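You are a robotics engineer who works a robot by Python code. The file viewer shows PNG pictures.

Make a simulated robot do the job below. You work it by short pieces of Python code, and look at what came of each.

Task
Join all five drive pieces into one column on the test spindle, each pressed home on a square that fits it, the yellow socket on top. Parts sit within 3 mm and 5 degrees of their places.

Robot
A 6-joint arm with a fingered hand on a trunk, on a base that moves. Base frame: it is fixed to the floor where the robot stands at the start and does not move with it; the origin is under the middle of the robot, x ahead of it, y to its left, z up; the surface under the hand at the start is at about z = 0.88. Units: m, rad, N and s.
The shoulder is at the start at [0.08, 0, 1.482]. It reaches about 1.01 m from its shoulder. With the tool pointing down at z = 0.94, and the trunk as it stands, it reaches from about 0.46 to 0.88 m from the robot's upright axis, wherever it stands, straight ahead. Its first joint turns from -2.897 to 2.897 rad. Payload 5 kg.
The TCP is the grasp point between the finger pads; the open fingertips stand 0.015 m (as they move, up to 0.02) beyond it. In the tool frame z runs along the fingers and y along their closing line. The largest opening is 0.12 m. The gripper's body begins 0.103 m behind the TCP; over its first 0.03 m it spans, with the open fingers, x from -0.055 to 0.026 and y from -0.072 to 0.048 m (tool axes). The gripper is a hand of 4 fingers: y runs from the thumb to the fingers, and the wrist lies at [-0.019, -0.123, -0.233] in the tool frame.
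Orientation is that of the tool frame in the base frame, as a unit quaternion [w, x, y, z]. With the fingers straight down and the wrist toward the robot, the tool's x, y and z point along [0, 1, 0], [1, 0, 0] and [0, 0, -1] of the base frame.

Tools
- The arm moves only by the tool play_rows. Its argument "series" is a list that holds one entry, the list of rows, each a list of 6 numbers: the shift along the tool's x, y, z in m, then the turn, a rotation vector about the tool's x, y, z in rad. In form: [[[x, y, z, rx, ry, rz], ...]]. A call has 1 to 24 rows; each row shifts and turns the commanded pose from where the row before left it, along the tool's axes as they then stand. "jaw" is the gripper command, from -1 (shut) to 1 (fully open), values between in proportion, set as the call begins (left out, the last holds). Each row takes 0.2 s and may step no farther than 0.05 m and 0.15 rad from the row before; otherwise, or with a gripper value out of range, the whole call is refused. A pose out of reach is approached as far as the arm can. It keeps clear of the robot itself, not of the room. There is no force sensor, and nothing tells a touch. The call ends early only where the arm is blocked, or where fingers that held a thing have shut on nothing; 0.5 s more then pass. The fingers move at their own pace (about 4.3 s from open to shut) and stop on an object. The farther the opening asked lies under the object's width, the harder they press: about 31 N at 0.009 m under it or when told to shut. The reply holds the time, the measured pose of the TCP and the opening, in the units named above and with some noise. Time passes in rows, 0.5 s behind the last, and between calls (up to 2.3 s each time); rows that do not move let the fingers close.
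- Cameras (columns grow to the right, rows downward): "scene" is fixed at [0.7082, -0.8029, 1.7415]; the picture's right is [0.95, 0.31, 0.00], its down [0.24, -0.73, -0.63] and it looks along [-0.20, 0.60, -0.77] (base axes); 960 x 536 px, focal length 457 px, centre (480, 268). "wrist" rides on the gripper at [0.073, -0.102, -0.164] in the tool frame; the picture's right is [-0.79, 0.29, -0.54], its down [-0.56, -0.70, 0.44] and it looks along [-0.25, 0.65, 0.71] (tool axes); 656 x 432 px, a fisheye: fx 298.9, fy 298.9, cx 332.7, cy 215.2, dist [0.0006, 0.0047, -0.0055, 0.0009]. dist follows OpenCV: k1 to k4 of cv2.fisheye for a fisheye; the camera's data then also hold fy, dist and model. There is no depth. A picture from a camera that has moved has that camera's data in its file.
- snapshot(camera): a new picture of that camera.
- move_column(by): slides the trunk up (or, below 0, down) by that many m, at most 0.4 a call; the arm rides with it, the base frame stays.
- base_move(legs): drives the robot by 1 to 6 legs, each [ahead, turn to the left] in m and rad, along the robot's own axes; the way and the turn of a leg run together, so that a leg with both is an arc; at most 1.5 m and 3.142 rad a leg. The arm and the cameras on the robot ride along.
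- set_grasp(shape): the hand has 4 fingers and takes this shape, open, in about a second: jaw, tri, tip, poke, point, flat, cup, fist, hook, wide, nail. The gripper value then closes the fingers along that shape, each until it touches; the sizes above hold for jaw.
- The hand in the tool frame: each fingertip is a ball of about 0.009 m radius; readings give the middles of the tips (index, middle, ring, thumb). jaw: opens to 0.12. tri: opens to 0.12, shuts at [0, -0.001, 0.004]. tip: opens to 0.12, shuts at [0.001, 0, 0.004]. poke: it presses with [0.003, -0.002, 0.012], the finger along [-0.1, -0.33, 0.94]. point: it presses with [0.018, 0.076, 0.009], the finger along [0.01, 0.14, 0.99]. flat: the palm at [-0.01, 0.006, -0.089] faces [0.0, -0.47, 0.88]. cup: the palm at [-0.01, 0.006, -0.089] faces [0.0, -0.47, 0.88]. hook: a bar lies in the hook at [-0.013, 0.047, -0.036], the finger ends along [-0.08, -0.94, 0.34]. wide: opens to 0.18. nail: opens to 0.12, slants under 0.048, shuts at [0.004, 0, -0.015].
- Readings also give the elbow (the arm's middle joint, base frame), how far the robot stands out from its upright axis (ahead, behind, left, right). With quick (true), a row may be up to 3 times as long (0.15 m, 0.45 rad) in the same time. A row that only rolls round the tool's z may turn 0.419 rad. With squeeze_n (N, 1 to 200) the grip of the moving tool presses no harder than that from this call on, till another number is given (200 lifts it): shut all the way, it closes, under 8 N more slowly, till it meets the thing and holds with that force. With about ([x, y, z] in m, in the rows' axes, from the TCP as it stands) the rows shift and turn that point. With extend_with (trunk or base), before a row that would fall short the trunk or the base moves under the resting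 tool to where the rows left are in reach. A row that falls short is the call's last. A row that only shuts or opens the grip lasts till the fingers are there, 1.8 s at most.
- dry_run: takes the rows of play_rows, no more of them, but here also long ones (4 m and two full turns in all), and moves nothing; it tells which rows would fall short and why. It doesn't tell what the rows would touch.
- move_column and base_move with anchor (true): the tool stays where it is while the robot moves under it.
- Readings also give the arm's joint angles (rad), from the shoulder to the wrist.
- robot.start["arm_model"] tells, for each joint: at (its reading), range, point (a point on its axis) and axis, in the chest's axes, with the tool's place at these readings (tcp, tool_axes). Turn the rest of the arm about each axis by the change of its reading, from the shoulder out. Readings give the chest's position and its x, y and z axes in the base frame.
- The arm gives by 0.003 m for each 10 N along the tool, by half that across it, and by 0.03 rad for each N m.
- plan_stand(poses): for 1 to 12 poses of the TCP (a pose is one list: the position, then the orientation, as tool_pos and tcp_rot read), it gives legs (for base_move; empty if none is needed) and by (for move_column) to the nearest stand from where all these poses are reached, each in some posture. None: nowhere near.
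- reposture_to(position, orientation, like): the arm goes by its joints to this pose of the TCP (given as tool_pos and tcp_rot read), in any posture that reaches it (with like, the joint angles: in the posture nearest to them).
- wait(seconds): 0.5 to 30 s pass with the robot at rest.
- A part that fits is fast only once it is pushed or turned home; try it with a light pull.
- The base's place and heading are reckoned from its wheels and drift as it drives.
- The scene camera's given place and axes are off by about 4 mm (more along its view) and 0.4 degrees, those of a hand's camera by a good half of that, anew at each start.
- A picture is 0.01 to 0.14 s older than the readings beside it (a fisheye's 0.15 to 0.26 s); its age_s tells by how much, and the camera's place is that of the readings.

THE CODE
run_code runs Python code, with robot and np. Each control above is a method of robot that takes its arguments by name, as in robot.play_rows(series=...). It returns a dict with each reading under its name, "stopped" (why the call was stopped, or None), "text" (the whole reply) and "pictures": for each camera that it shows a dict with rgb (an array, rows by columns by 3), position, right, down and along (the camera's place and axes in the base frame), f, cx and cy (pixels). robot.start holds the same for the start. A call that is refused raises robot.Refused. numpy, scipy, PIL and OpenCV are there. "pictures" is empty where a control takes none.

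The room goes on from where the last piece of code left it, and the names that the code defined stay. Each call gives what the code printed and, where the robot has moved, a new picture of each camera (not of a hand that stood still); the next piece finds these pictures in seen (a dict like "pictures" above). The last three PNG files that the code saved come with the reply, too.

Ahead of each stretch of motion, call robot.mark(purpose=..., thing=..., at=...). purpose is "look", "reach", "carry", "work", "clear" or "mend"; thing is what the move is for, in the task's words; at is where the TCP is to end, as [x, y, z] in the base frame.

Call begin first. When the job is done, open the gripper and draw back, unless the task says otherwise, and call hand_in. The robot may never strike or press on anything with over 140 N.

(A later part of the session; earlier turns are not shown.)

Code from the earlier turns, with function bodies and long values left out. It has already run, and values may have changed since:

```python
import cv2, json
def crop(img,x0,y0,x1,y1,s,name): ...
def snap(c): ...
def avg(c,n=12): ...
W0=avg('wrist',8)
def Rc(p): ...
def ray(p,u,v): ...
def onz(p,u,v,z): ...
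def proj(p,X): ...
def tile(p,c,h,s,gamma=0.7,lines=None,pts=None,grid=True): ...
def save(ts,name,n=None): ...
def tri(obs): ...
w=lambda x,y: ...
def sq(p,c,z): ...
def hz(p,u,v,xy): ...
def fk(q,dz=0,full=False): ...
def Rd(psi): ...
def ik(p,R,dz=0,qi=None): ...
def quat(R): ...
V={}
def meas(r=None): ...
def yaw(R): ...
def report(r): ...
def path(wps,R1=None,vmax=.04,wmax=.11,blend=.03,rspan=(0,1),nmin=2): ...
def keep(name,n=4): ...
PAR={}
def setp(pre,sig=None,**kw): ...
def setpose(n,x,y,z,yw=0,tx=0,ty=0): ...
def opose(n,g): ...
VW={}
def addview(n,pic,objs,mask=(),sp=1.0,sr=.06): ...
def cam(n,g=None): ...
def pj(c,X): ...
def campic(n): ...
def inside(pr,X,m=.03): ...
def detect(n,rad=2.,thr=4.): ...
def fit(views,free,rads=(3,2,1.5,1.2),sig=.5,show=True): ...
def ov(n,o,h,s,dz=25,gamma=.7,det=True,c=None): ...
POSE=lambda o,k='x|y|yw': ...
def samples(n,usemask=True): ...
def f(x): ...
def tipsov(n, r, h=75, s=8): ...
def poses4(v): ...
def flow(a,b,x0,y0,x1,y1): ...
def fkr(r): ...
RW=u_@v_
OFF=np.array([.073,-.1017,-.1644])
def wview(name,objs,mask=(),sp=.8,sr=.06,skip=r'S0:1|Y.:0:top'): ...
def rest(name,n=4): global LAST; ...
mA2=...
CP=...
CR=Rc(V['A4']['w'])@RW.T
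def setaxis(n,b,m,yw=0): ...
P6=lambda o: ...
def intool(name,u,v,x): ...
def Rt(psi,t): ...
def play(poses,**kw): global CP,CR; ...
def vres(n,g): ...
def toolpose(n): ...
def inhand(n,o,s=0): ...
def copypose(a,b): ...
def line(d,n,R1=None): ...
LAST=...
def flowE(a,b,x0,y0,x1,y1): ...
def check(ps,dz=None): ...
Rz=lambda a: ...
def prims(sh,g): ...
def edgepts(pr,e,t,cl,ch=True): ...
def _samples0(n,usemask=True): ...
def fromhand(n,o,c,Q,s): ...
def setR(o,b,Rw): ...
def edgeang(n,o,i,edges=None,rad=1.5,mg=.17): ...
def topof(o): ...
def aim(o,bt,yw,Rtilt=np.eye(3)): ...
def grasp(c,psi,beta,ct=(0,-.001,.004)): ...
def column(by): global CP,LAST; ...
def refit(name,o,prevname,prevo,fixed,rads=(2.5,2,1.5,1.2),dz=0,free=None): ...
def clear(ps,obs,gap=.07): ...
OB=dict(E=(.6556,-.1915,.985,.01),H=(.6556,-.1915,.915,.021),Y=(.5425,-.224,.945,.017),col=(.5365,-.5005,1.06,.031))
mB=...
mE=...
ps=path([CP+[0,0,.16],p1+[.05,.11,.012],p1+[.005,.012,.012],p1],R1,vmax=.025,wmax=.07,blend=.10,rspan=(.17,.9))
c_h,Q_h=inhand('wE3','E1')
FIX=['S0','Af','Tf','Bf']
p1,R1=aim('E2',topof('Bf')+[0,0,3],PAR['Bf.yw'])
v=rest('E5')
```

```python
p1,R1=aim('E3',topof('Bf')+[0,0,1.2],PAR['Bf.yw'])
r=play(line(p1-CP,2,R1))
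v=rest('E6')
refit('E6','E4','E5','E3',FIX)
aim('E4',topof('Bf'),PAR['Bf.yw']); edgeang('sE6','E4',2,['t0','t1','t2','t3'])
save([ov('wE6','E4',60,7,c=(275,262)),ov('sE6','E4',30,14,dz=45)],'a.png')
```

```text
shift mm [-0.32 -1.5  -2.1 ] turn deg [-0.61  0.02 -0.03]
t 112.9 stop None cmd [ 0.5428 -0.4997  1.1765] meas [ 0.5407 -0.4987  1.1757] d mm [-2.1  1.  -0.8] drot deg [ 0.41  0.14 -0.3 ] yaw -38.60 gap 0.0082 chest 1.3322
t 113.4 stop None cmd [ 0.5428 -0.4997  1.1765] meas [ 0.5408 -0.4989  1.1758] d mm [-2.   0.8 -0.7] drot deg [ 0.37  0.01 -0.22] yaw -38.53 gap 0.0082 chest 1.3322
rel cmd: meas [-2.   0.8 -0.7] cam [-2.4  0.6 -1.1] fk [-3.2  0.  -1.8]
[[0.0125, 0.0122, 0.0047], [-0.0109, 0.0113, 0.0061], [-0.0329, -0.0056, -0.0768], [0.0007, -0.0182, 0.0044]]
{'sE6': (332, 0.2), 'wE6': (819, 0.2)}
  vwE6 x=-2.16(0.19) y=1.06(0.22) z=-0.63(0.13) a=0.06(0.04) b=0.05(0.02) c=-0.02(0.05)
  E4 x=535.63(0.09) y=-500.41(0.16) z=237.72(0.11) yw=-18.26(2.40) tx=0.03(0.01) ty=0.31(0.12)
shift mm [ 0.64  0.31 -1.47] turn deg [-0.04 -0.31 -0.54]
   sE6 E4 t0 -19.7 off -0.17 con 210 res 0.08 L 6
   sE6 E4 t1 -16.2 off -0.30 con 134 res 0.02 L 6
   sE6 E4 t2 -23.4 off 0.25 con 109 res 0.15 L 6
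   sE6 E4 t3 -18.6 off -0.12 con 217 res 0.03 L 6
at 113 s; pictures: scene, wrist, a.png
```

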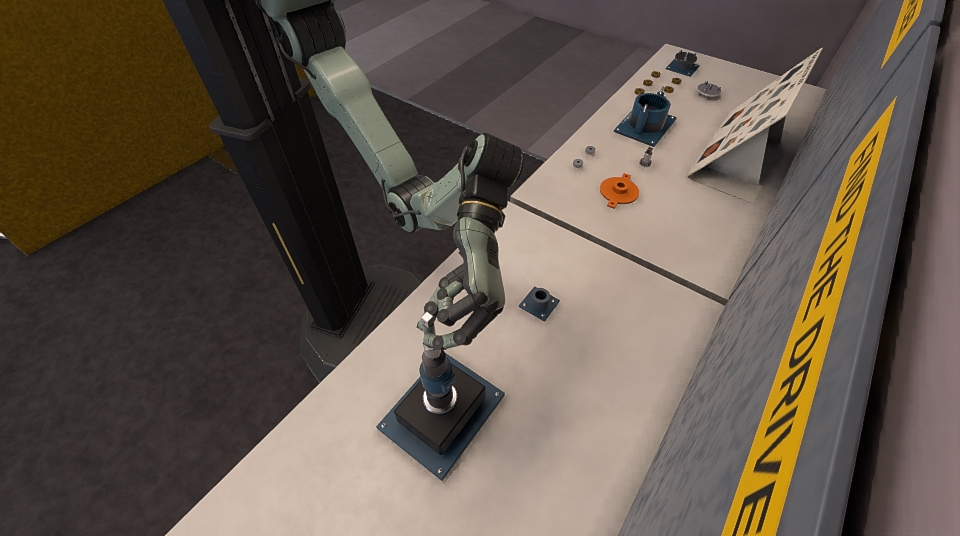

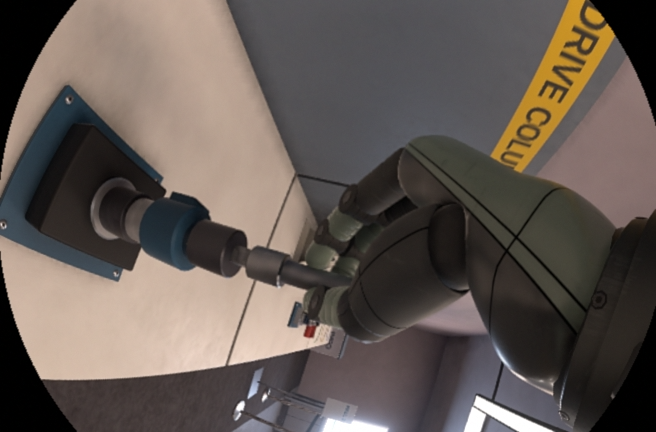

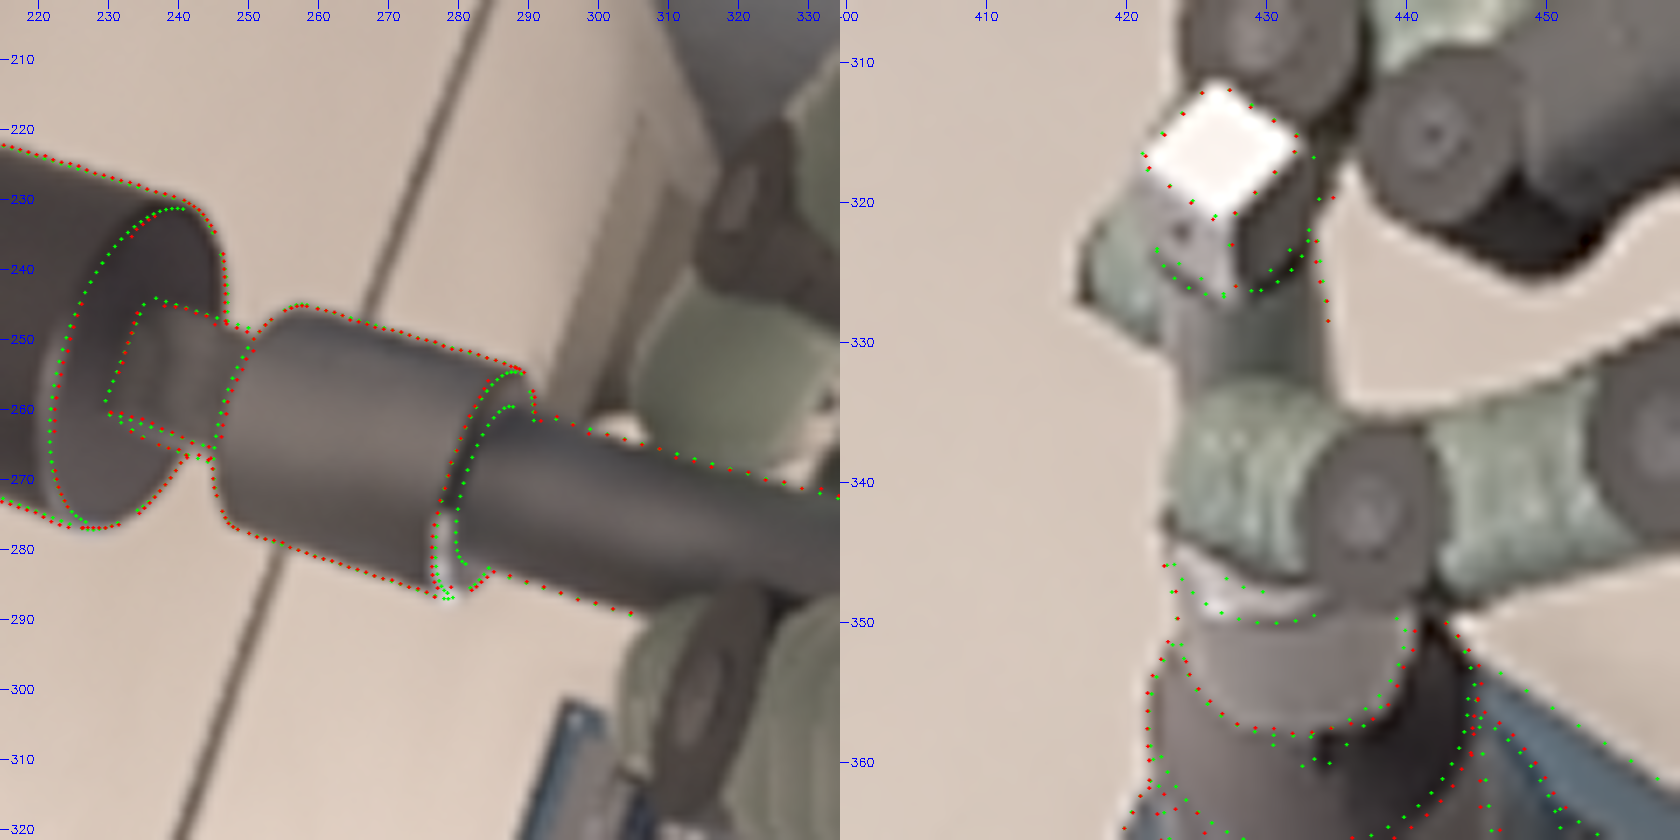

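```python
p1=CP+[.0005,.0002,-.0007]
robot.mark(purpose='work',thing='extension (drive piece): press onto the small adapter',at=[round(float(x),4) for x in p1-[0,0,.0145]])
r=play([(p1,CR)]+[(p1-[0,0,.0012*k],CR) for k in range(1,5)])
v=rest('E7')
refit('E7','E5','E6','E4',FIX)
aim('E5',topof('Bf'),PAR['Bf.yw']); print(inhand('wE6','E4')[0],inhand('wE7','E5')[0])
save([ov('wE7','E5',60,7,c=(275,262)),ov('sE7','E5',30,14,dz=45)],'a.png')
```

```text
t 114.6 stop None cmd [ 0.5433 -0.4995  1.171 ] meas [ 0.5413 -0.4985  1.17  ] d mm [-2.  1. -1.] drot deg [ 0.37  0.01 -0.22] yaw -38.53 gap 0.0084 chest 1.3322
t 115.1 stop None cmd [ 0.5433 -0.4995  1.171 ] meas [ 0.5412 -0.4985  1.1701] d mm [-2.1  1.  -0.9] drot deg [ 0.37  0.01 -0.22] yaw -38.53 gap 0.0084 chest 1.3322
rel cmd: meas [-2.1  1.  -0.9] cam [-1.3  0.2 -0.8] fk [-3.  -0.2 -1.1]
[[0.0107, 0.012, 0.0054], [-0.0118, 0.0118, 0.0045], [-0.0329, -0.0056, -0.0768], [0.0007, -0.0182, 0.0044]]
{'sE7': (326, 0.2), 'wE7': (819, 0.2)}
  vwE7 x=-2.23(0.19) y=0.91(0.22) z=-0.24(0.13) a=0.06(0.04) b=-0.04(0.02) c=-0.00(0.05)
  E5 x=535.87(0.09) y=-500.71(0.24) z=233.22(0.11) yw=-17.21(2.51) tx=0.12(0.22) ty=0.31(0.12)
shift mm [0.4  0.6  3.03] turn deg [-0.12 -0.31 -1.59]
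[45.8217 -1.35   36.1745] [45.0289 -1.4056 36.1841]
at 115 s; pictures: scene, wrist, a.png
```

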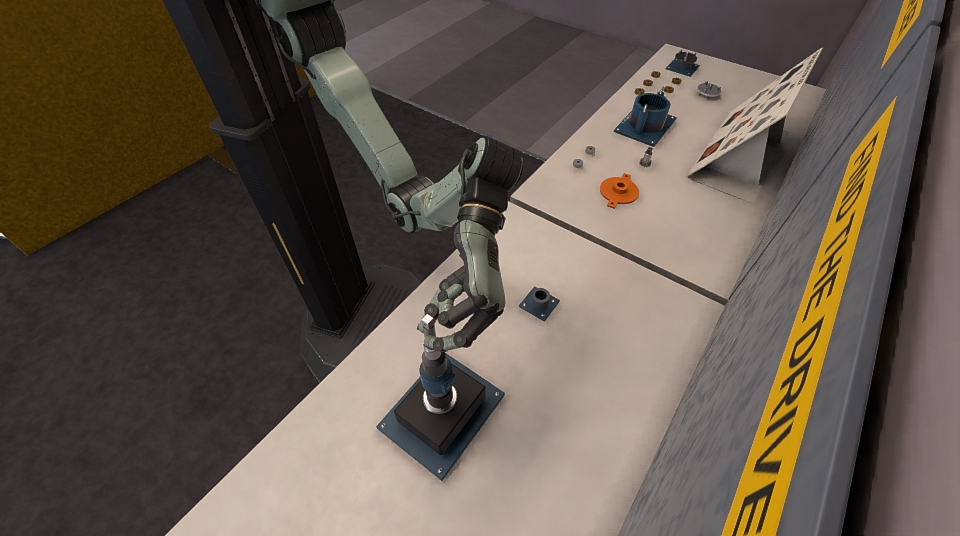

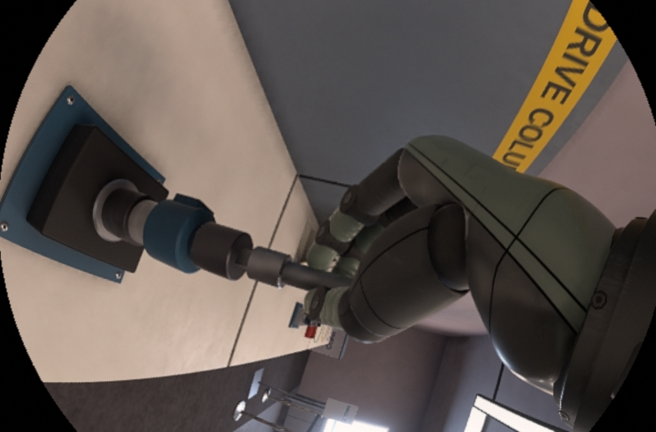

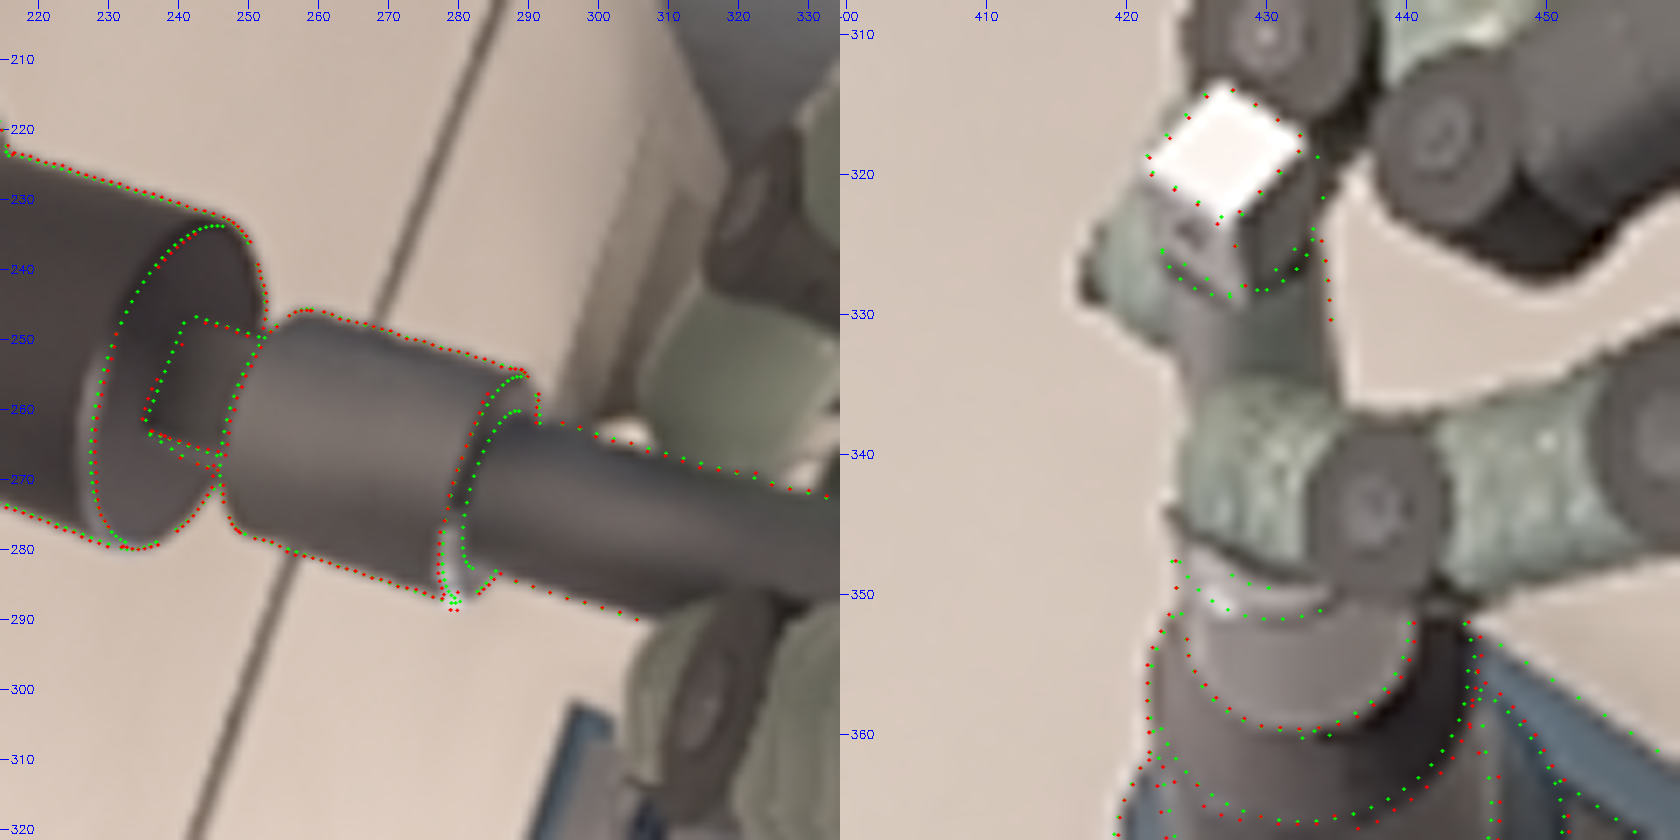

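```python
r=play(line([.0002,.0003,-.0045],3),squeeze_n=16)
v=rest('E8')
refit('E8','E6','E7','E5',FIX); seat=PAR['Bf.z']+PAR['B.h']; print('seat',seat)
ts=[ov('wE8','E6',50,6,c=(280,265))]
if PAR['E5.z']-PAR['E6.z']>3:
    r=play(line([0,0,-(PAR['E6.z']-seat+6.8)/1000],6),squeeze_n=26)
    v=rest('E9')
    refit('E9','E7','E8','E6',FIX,dz=1)
    ts.append(ov('wE9','E7',50,6,c=(280,265)))
    if PAR['E7.z']-seat<1.:
        robot.mark(purpose='work',thing='extension (drive piece): light pull to check',at=[round(float(x),4) for x in CP+[0,0,.0095]])
        r=play(line([0,0,.0095],3),squeeze_n=20)
        v=rest('E10')
        refit('E10','E8','E9','E7',FIX,dz=-2)
        ts.append(ov('wE10','E8',50,6,c=(280,265)))
save(ts,'a.png')
```

```text
t 116.0 stop None cmd [ 0.5435 -0.4992  1.1665] meas [ 0.5405 -0.4983  1.1659] d mm [-3.   0.9 -0.6] drot deg [ 0.37  0.01 -0.22] yaw -38.53 gap 0.0074 chest 1.3322
t 116.5 stop None cmd [ 0.5435 -0.4992  1.1665] meas [ 0.5405 -0.4983  1.1659] d mm [-3.   0.9 -0.6] drot deg [ 0.37  0.01 -0.22] yaw -38.53 gap 0.0073 chest 1.3322
rel cmd: meas [-3.   0.9 -0.6] cam [-0.9 -0.4 -1.3] fk [-2.6  0.2 -1.3]
[[0.0107, 0.012, 0.0054], [-0.01, 0.0108, 0.0059], [-0.0329, -0.0056, -0.0768], [-0.0007, -0.0168, 0.0045]]
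{'sE8': (337, 0.2), 'wE8': (823, 0.2)}
  vwE8 x=-1.97(0.19) y=0.74(0.21) z=-0.84(0.13) a=0.05(0.04) b=-0.08(0.02) c=0.02(0.05)
  E6 x=535.98(0.09) y=-500.60(0.25) z=227.68(0.11) yw=-16.73(2.44) tx=-0.26(0.22) ty=1.09(0.11)
seat 222.76419572387553
t 117.9 stop None cmd [ 0.5435 -0.4992  1.1548] meas [ 0.541  -0.4988  1.1602] d mm [-2.5  0.4  5.4] drot deg [-0.   -0.17 -0.26] yaw -38.57 gap 0.0062 chest 1.3324
t 118.4 stop None cmd [ 0.5435 -0.4992  1.1548] meas [ 0.5409 -0.4987  1.1602] d mm [-2.6  0.5  5.4] drot deg [-0.19 -0.15 -0.32] yaw -38.63 gap 0.0062 chest 1.3323
rel cmd: meas [-2.6  0.5  5.4] cam [-1.8  0.6  4.5] fk [-1.9  0.7  2.5]
[[0.0099, 0.0108, 0.0047], [-0.0107, 0.0107, 0.0061], [-0.0329, -0.0056, -0.0768], [-0.0007, -0.0169, 0.0043]]
{'sE9': (332, 0.2), 'wE9': (776, 0.2)}
  vwE9 x=-2.61(0.19) y=1.62(0.21) z=4.78(0.13) a=0.08(0.04) b=-0.06(0.02) c=-0.02(0.05)
  E7 x=536.35(0.10) y=-500.24(0.28) z=222.53(0.11) yw=-17.46(2.54) tx=-0.56(0.23) ty=-0.23(0.13)
t 119.5 stop None cmd [ 0.5435 -0.4992  1.1643] meas [ 0.5405 -0.498   1.1612] d mm [-3.   1.2 -3.1] drot deg [ 0.41  0.14 -0.3 ] yaw -38.60 gap 0.0053 chest 1.3316
t 120.0 stop None cmd [ 0.5435 -0.4992  1.1643] meas [ 0.5405 -0.498   1.1612] d mm [-3.   1.2 -3.1] drot deg [ 0.18  0.03 -0.29] yaw -38.60 gap 0.0058 chest 1.3318
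rel cmd: meas [-3.   1.2 -3.1] cam [-1.2 -0.4 -2.4] fk [-3.2  0.8 -5. ]
[[0.0105, 0.0104, 0.004], [-0.0116, 0.0111, 0.0061], [-0.0329, -0.0056, -0.0768], [0.0003, -0.0178, 0.0039]]
{'sE10': (330, 0.2), 'wE10': (795, 0.2)}
  vwE10 x=-2.30(0.19) y=1.09(0.21) z=-3.37(0.13) a=0.02(0.04) b=-0.05(0.02) c=-0.03(0.05)
  E8 x=536.29(0.10) y=-500.41(0.30) z=222.61(0.11) yw=-17.47(2.56) tx=-0.56(0.25) ty=-0.16(0.13)
at 120 s; pictures: scene, wrist, a.png
```

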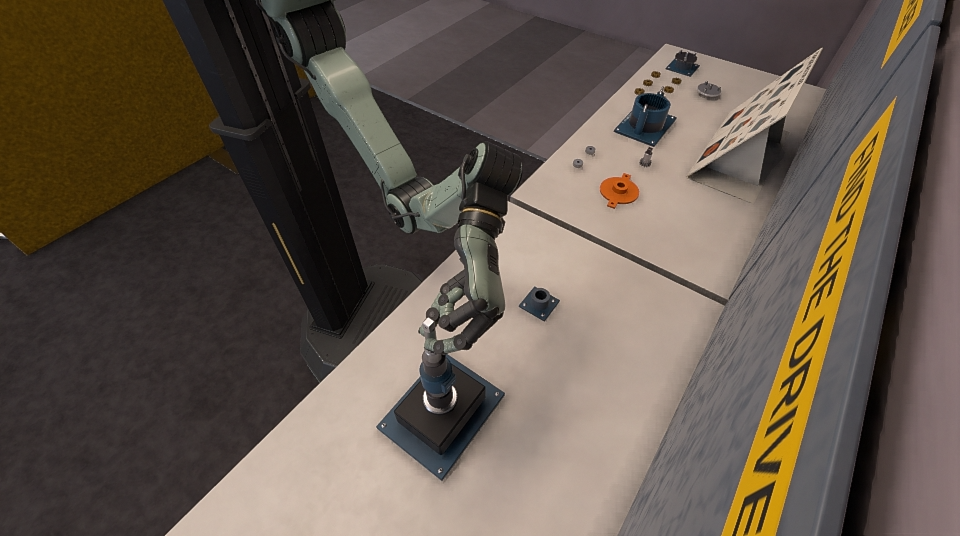

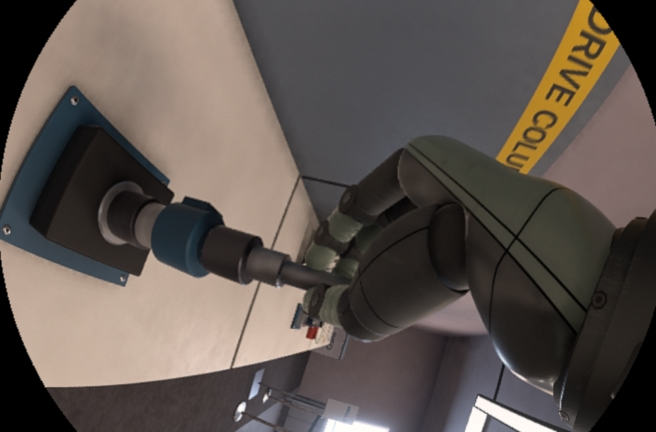

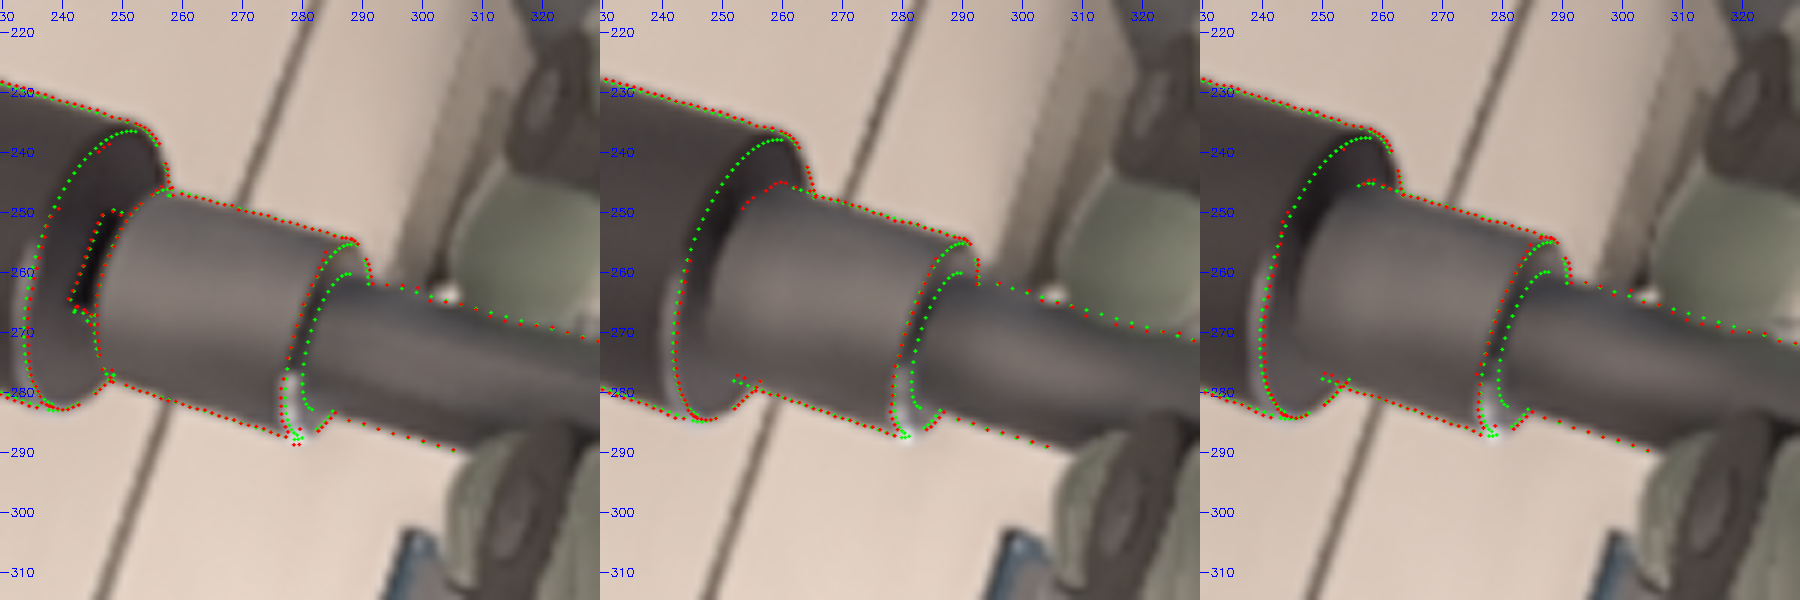

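```python
setpose('Ef',536.3,-500.2,222.6,-18)
def rect(n,c,z,half=20,res=.08,gamma=.5):
    s=np.arange(-half,half,res); X,Y=np.meshgrid(c[0]+s,c[1]-s); u=pj(cam(n),np.stack([X,Y,np.full_like(X,z)],-1)).astype(np.float32)
    a=cv2.remap(VW[n]['pic']['rgb'].astype(np.float32),u[...,0],u[...,1],cv2.INTER_CUBIC); return (255*(np.clip(a,0,255)/255)**gamma).astype(np.uint8)
cY=(PAR['Y0.x'],PAR['Y0.y'])
save([tile(VW[n]['pic'],pj(cam(n),[cY[0],cY[1],915]),50,6) for n in('wA4','wE0','wE3','wA1','wE1','wA0')],'a.png',3)
save([rect(n,cY,943.5) for n in('wA4','wA0','s0')],'b.png')
```

```text
at 120 s; pictures: a.png, b.png
```

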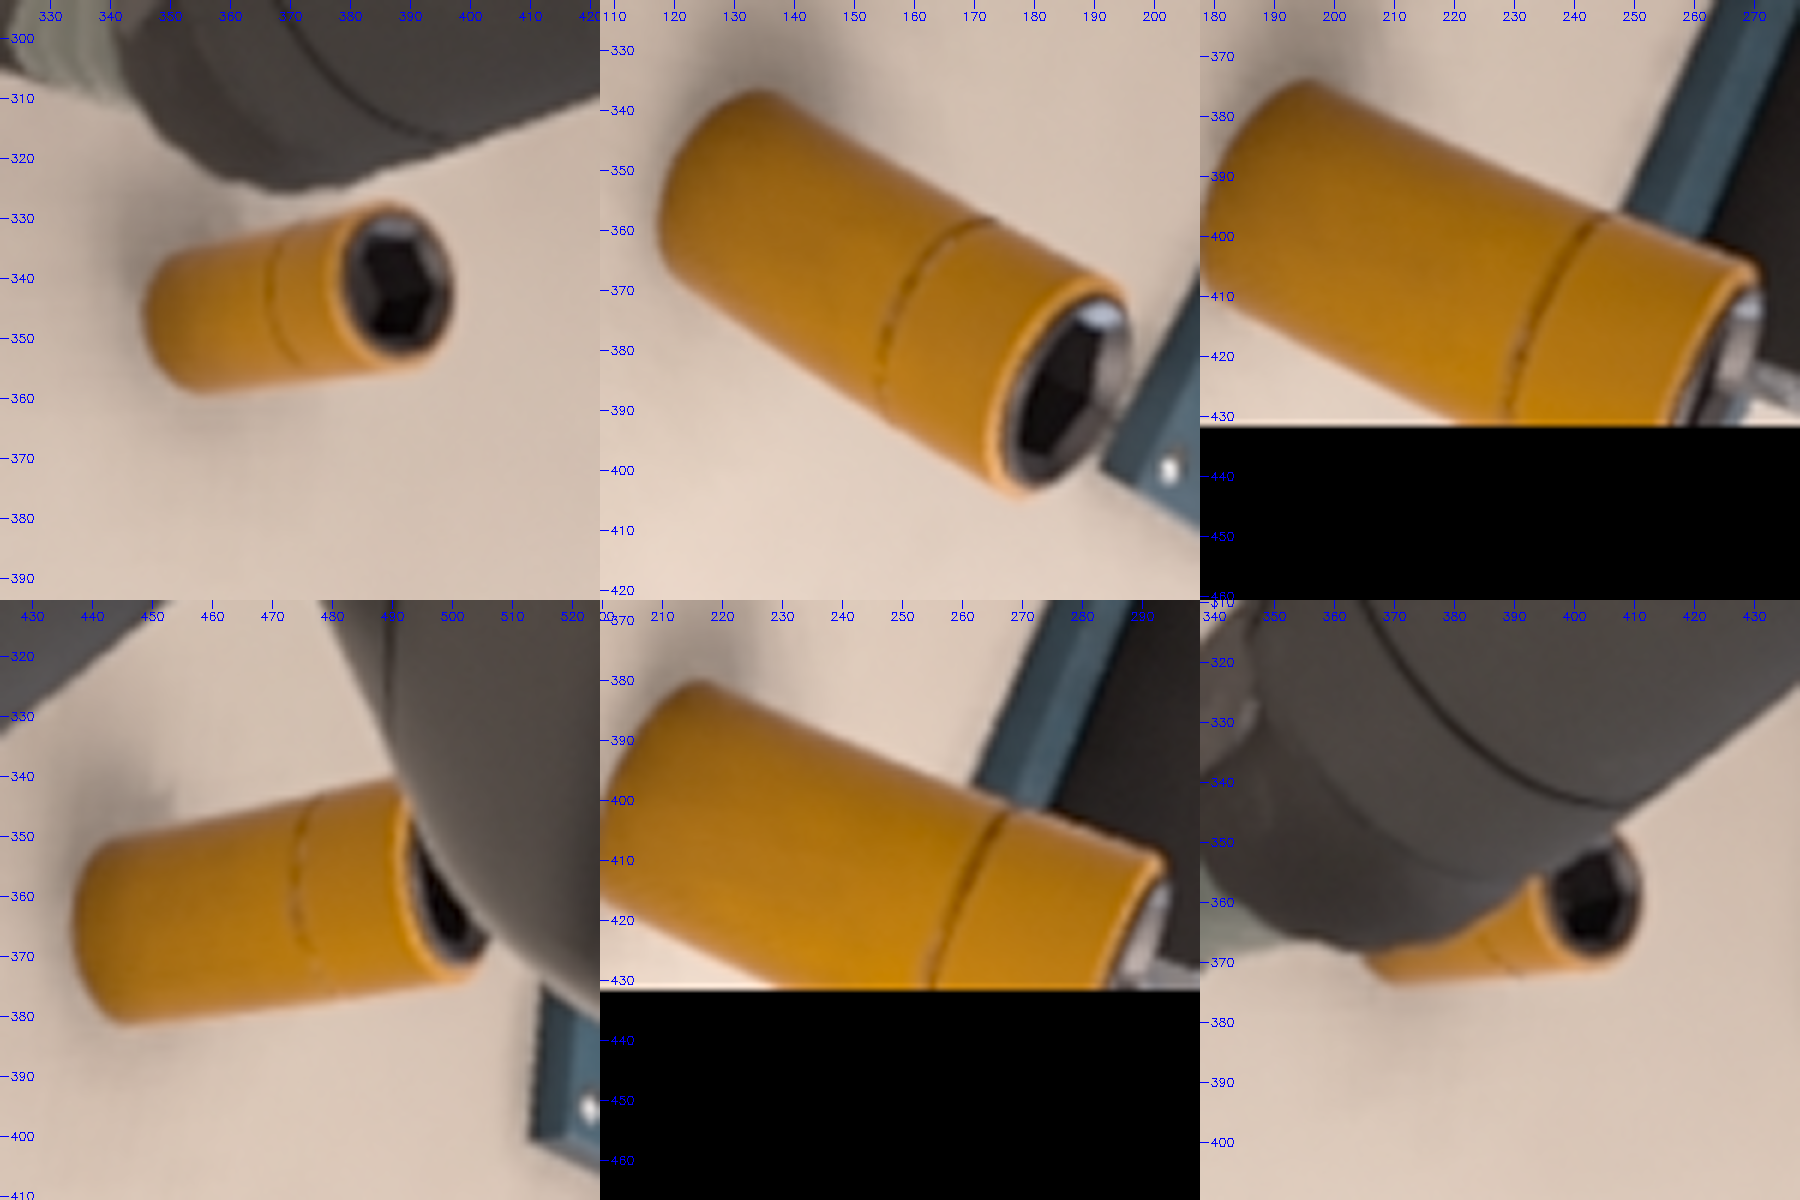

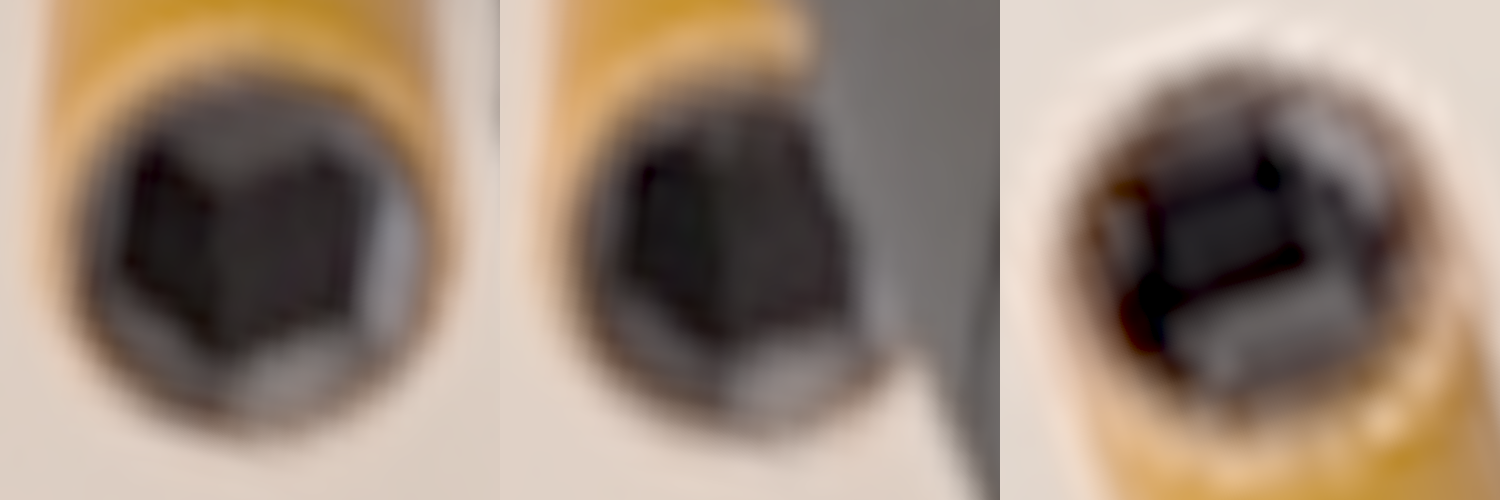

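```python
OB={'H':OB['H'],'Y':OB['Y'],'col':(.5365,-.5005,1.117,.027),'ext':(.5365,-.5005,1.203,.009)}
cY=np.array([PAR['Y0.x'],PAR['Y0.y'],PAR['tab.z']+33])/1000
pg,Rg=grasp(cY,-12,58,(0,-.0015,.005))
Rl=Rt(-20,-55)
for pl in([.56,-.33,1.16],[.56,-.31,1.15],[.56,-.30,1.14],[.57,-.33,1.14]):
    pl=np.array(pl); c=((pl+Rl@OFF)*1000,Rl@RW,W0); d=c[0]-[cY[0]*1000,cY[1]*1000,944]; print(pl,pj(c,[cY[0]*1000,cY[1]*1000,944]),np.degrees(np.arctan2(np.hypot(d[0],d[1]),d[2])))
```

```text
[ 0.56 -0.33  1.16] [ 33.5052 176.5024] 21.034117941112772
[ 0.56 -0.31  1.15] [ 54.9824 190.4132] 25.758699817686743
[ 0.56 -0.3   1.14] [ 68.403  198.2698] 28.651457804155452
[ 0.57 -0.33  1.14] [ 35.4509 192.2623] 22.400229816055447
at 120 s; pictures: none, as the robot has not moved
```

```python
robot.mark(purpose='clear',thing='extension (drive piece)',at=[0.575,-0.45,1.175])
r=play([(CP-[0,0,.0025],CR)]*4,jaw=-.1)
robot.mark(purpose='reach',thing='yellow socket',at=[round(float(x),4) for x in pg])
ps=path([CP+[.036,.047,.015],[.56,-.33,1.155]],Rl,vmax=.025,blend=.03,rspan=(.25,1))
assert LAST['finger_gap']>.025 and check(ps)>.05 and clear(ps[1:],OB)>.003
r=play(ps)
v=rest('Y0',10)
FIX=['S0','Af','Tf','Bf','Ef']; SK='S0:1|Tf:2|E.:2:b|E.:1:bot|H0:1:top|Y.:0:top'
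wview('Y0',['Y0','H0']+FIX,mA2,sp=1.5,skip=SK)
fit(['wY0'],[r'vwY0\..'],rads=(3,2,1.5,1.2))
save([tile(v['w'],pj(cam('wY0'),[cY[0]*1000,cY[1]*1000,940]),25,10,gamma=.45),rect('wY0',cY*1000,943.5,gamma=.45)],'a.png')
addview('sY0',v['s'],FIX); VW['sY0']['skip']='S0:[01]|Af:1|Tf:4|Tf:2:top|E.:1:(top|bot)|E.:2:b'
fit(['sY0','wY0'],[POSE('Ef','x|y|yw|tx|ty')],rads=(1.5,1.2)); edgeang('sY0','Ef',2)
save([ov('sY0','Ef',30,12,dz=50),ov('wY0','Ef',60,6,dz=40)],'b.png')
```

```text
t 121.2 stop None cmd [ 0.5435 -0.4992  1.1618] meas [ 0.5405 -0.4984  1.1612] d mm [-3.   0.8 -0.6] drot deg [ 0.02 -0.22 -0.3 ] yaw -38.61 gap 0.0321 chest 1.3332
rows 10 margin 0.26 max dq 0.09 lowest cam/wrist/elbow [1.1895 1.3042 1.0158]
{'H': (0.248, 2, 9), 'Y': (0.161, 1, 8), 'col': (0.081, 0, 6), 'ext': (0.024, 0, 7), 'table': (0.105, 8, 8)}
t 123.8 stop None cmd [ 0.56  -0.33   1.155] meas [ 0.5585 -0.3286  1.1559] d mm [-1.5  1.4  0.9] drot deg [ 0.27 -0.12 -0.25] yaw -20.25 gap 0.0536 chest 1.3332
t 124.3 stop None cmd [ 0.56  -0.33   1.155] meas [ 0.5586 -0.3286  1.1558] d mm [-1.4  1.4  0.8] drot deg [ 0.19 -0.11 -0.27] yaw -20.27 gap 0.0536 chest 1.3331
rel cmd: meas [-1.4  1.4  0.8] cam [-2.   0.7  0.5] fk [-2.5  1.3 -0.6]
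[[0.0115, 0.0359, 0.0053], [-0.0116, 0.0357, 0.0051], [-0.0326, -0.0081, -0.065], [-0.0003, -0.0359, 0.0037]]
{'wY0': (566, 0.19)}
  vwY0 x=-1.79(0.22) y=3.41(0.23) z=0.59(0.26) a=0.10(0.05) b=0.06(0.03) c=-0.07(0.02)
{'sY0': (387, 0.2), 'wY0': (566, 0.2)}
  Ef x=536.46(0.25) y=-500.20(0.26) yw=-17.29(2.86) tx=-0.24(0.26) ty=-0.11(0.25)
   sY0 Ef t0 -17.3 off -0.20 con 95 res 0.09 L 5
   sY0 Ef t1 -16.3 off -0.33 con 86 res 0.09 L 6
   sY0 Ef t2 -21.6 off -0.12 con 113 res 0.11 L 5
   sY0 Ef t3 -18.2 off -0.81 con 198 res 0.04 L 6
   sY0 Ef b2 -13.1 off -2.04 con 24 res 0.57 L 5
   sY0 Ef b3 -18.1 off 2.05 con 69 res 0.26 L 6
at 124 s; pictures: scene, wrist, a.png, b.png
```

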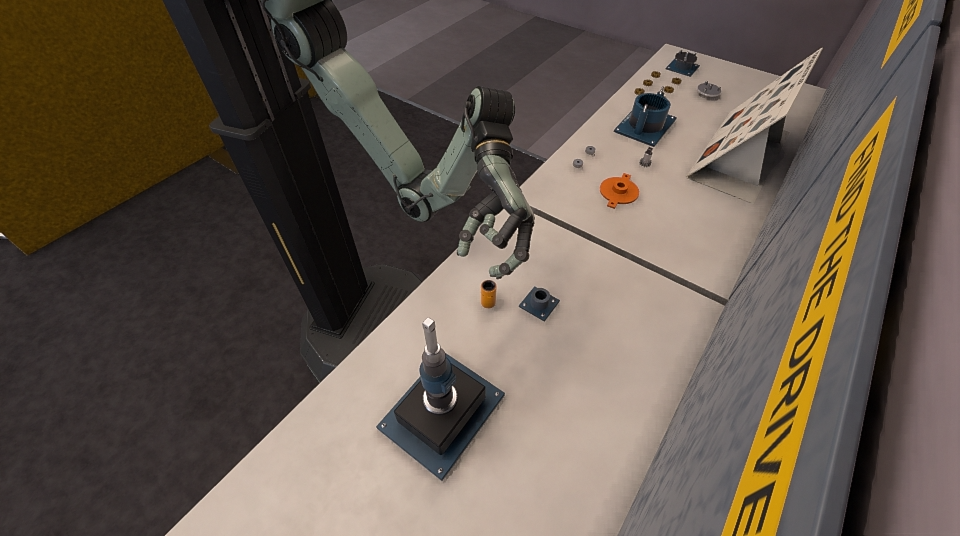

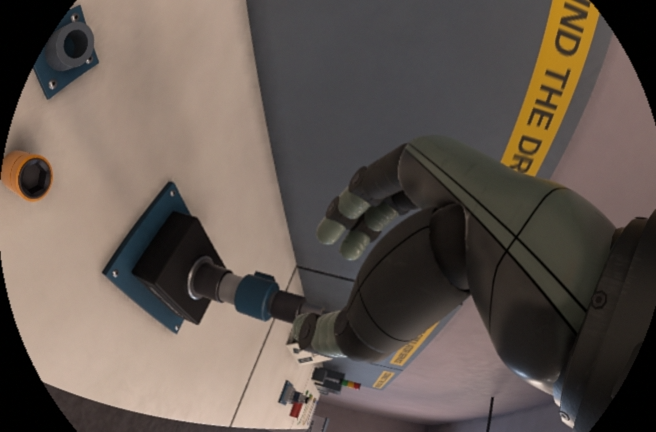

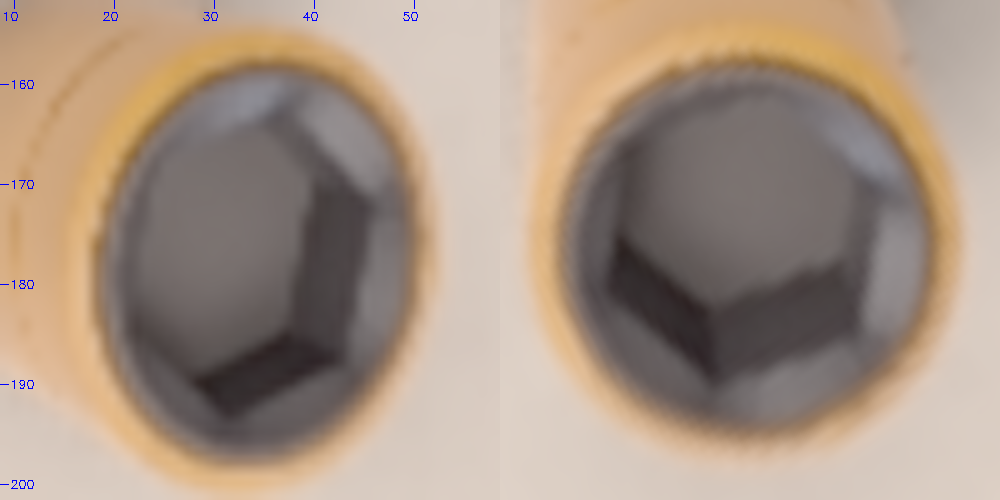

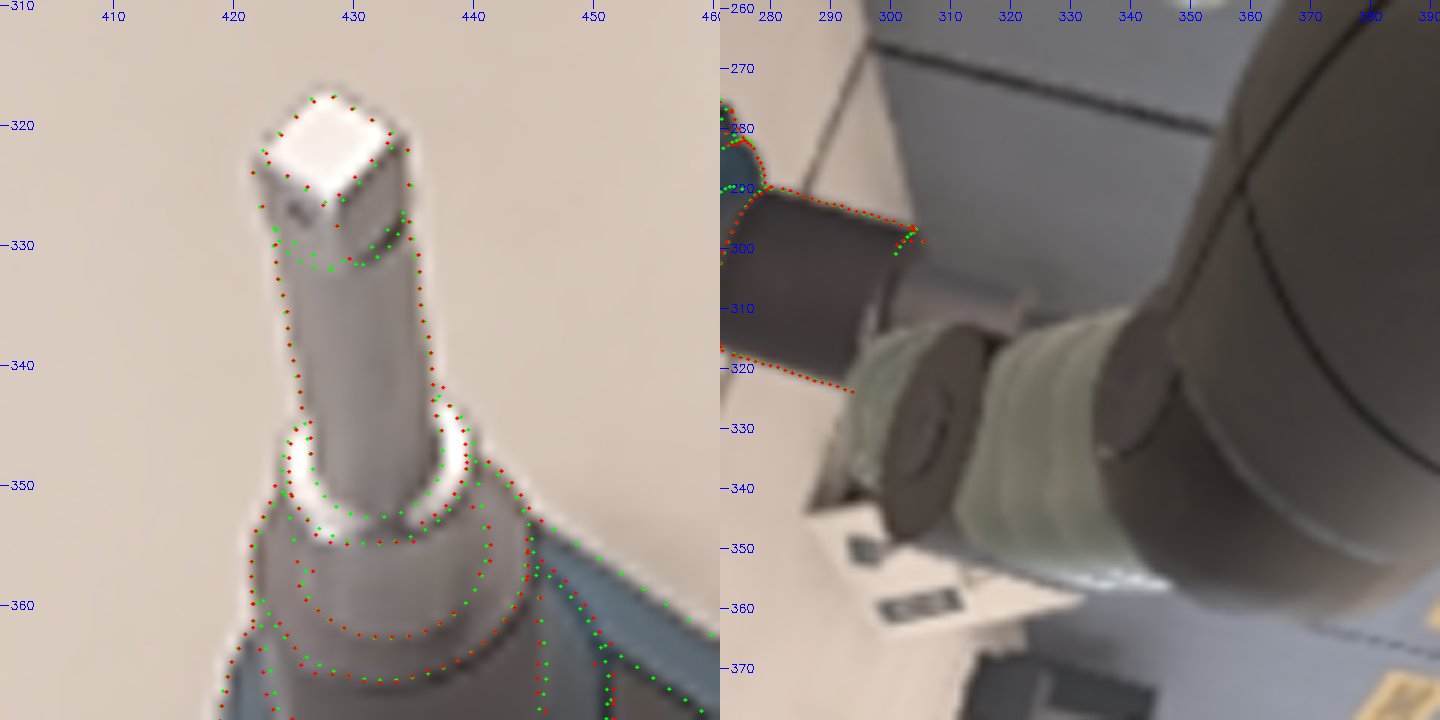

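```python
PAR['Ef.yw']=-18.2
pg,Rg=grasp(cY,-15,58,(0,-.0015,.005)); pg-=[-.0015,.0023,.0006]
for psi in(4.7,-25.3,-55.3): print(psi,ik(*grasp([.5365,-.5,1.25],psi,58),-.15))
ps=path([pg+[0,0,.12],pg],Rg,vmax=.026,blend=.07,rspan=(0,.6))
assert check(ps)>.05 and clear(ps,{k:OB[k] for k in('H','col','ext')})>.01
clear(ps,OB)
r=play(ps,jaw=-.1)
v=rest('Y1')
wview('Y1',['Y0','H0']+FIX,mB,sp=1.5,skip=SK.replace('|Y.:0:top',''))
setp('vwY1',1.5,x=-1.5,y=2.3,z=.6)
fit(['wY1'],[r'vwY1\..',r'Y\.h'],rads=(3,2,1.5,1.2)); print(inhand('wY1','Y0',33))
save([ov('wY1','Y0',60,6,dz=33),tile(v['s'],(492,285),36,10)],'a.png')
```

```text
4.7 (array([ 0.7857,  0.8017,  0.    ,  2.0549,  0.0215, -1.7229, -1.2179]), np.float64(0.2842346102129307))
-25.3 (array([ 0.5718,  0.8651,  0.    ,  1.8564, -0.6396, -1.6781, -0.9392]), np.float64(0.32902761085442966))
-55.3 (array([ 0.4913,  1.0315,  0.    ,  1.4131, -1.1011, -1.7508, -0.5273]), np.float64(0.25629226422420803))
rows 14 margin 0.27 max dq 0.06 lowest cam/wrist/elbow [0.9401 1.0545 0.9307]
{'H': (0.042, 13, 5), 'col': (0.164, 0, 7), 'ext': (0.161, 0, 7), 'table': (0.032, 13, 0)}
{'H': (0.042, 13, 5), 'Y': (0.009, 13, 7), 'col': (0.164, 0, 7), 'ext': (0.161, 0, 7), 'table': (0.032, 13, 0)}
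t 127.5 stop None cmd [ 0.5465 -0.2226  0.9149] meas [ 0.5451 -0.2218  0.9156] d mm [-1.4  0.8  0.7] drot deg [ 0.24 -0.17 -0.16] yaw -15.16 gap 0.0536 chest 1.3331
t 128.0 stop None cmd [ 0.5465 -0.2226  0.9149] meas [ 0.545  -0.2219  0.9157] d mm [-1.5  0.7  0.8] drot deg [ 0.24 -0.17 -0.16] yaw -15.16 gap 0.0536 chest 1.3331
rel cmd: meas [-1.5  0.7  0.8] cam [-1.3  0.9  2.1] fk [-1.6  1.4 -0.2]
[[0.0115, 0.0359, 0.0053], [-0.0116, 0.0357, 0.0051], [-0.0326, -0.0081, -0.065], [-0.0003, -0.0359, 0.0037]]
{'wY1': (514, 0.19)}
  Y h=64.00(3.00)
  vwY1 x=-1.16(0.17) y=2.14(0.11) z=0.17(0.15) a=-0.02(0.02) b=0.04(0.03) c=-0.07(0.03)
(array([-0.2596, -1.6194,  4.6092]), array([[ 0.1376,  0.5164, -0.8452],
       [ 0.9655, -0.2603, -0.0019],
       [-0.221 , -0.8158, -0.5344]]))
at 128 s; pictures: scene, wrist, a.png
```

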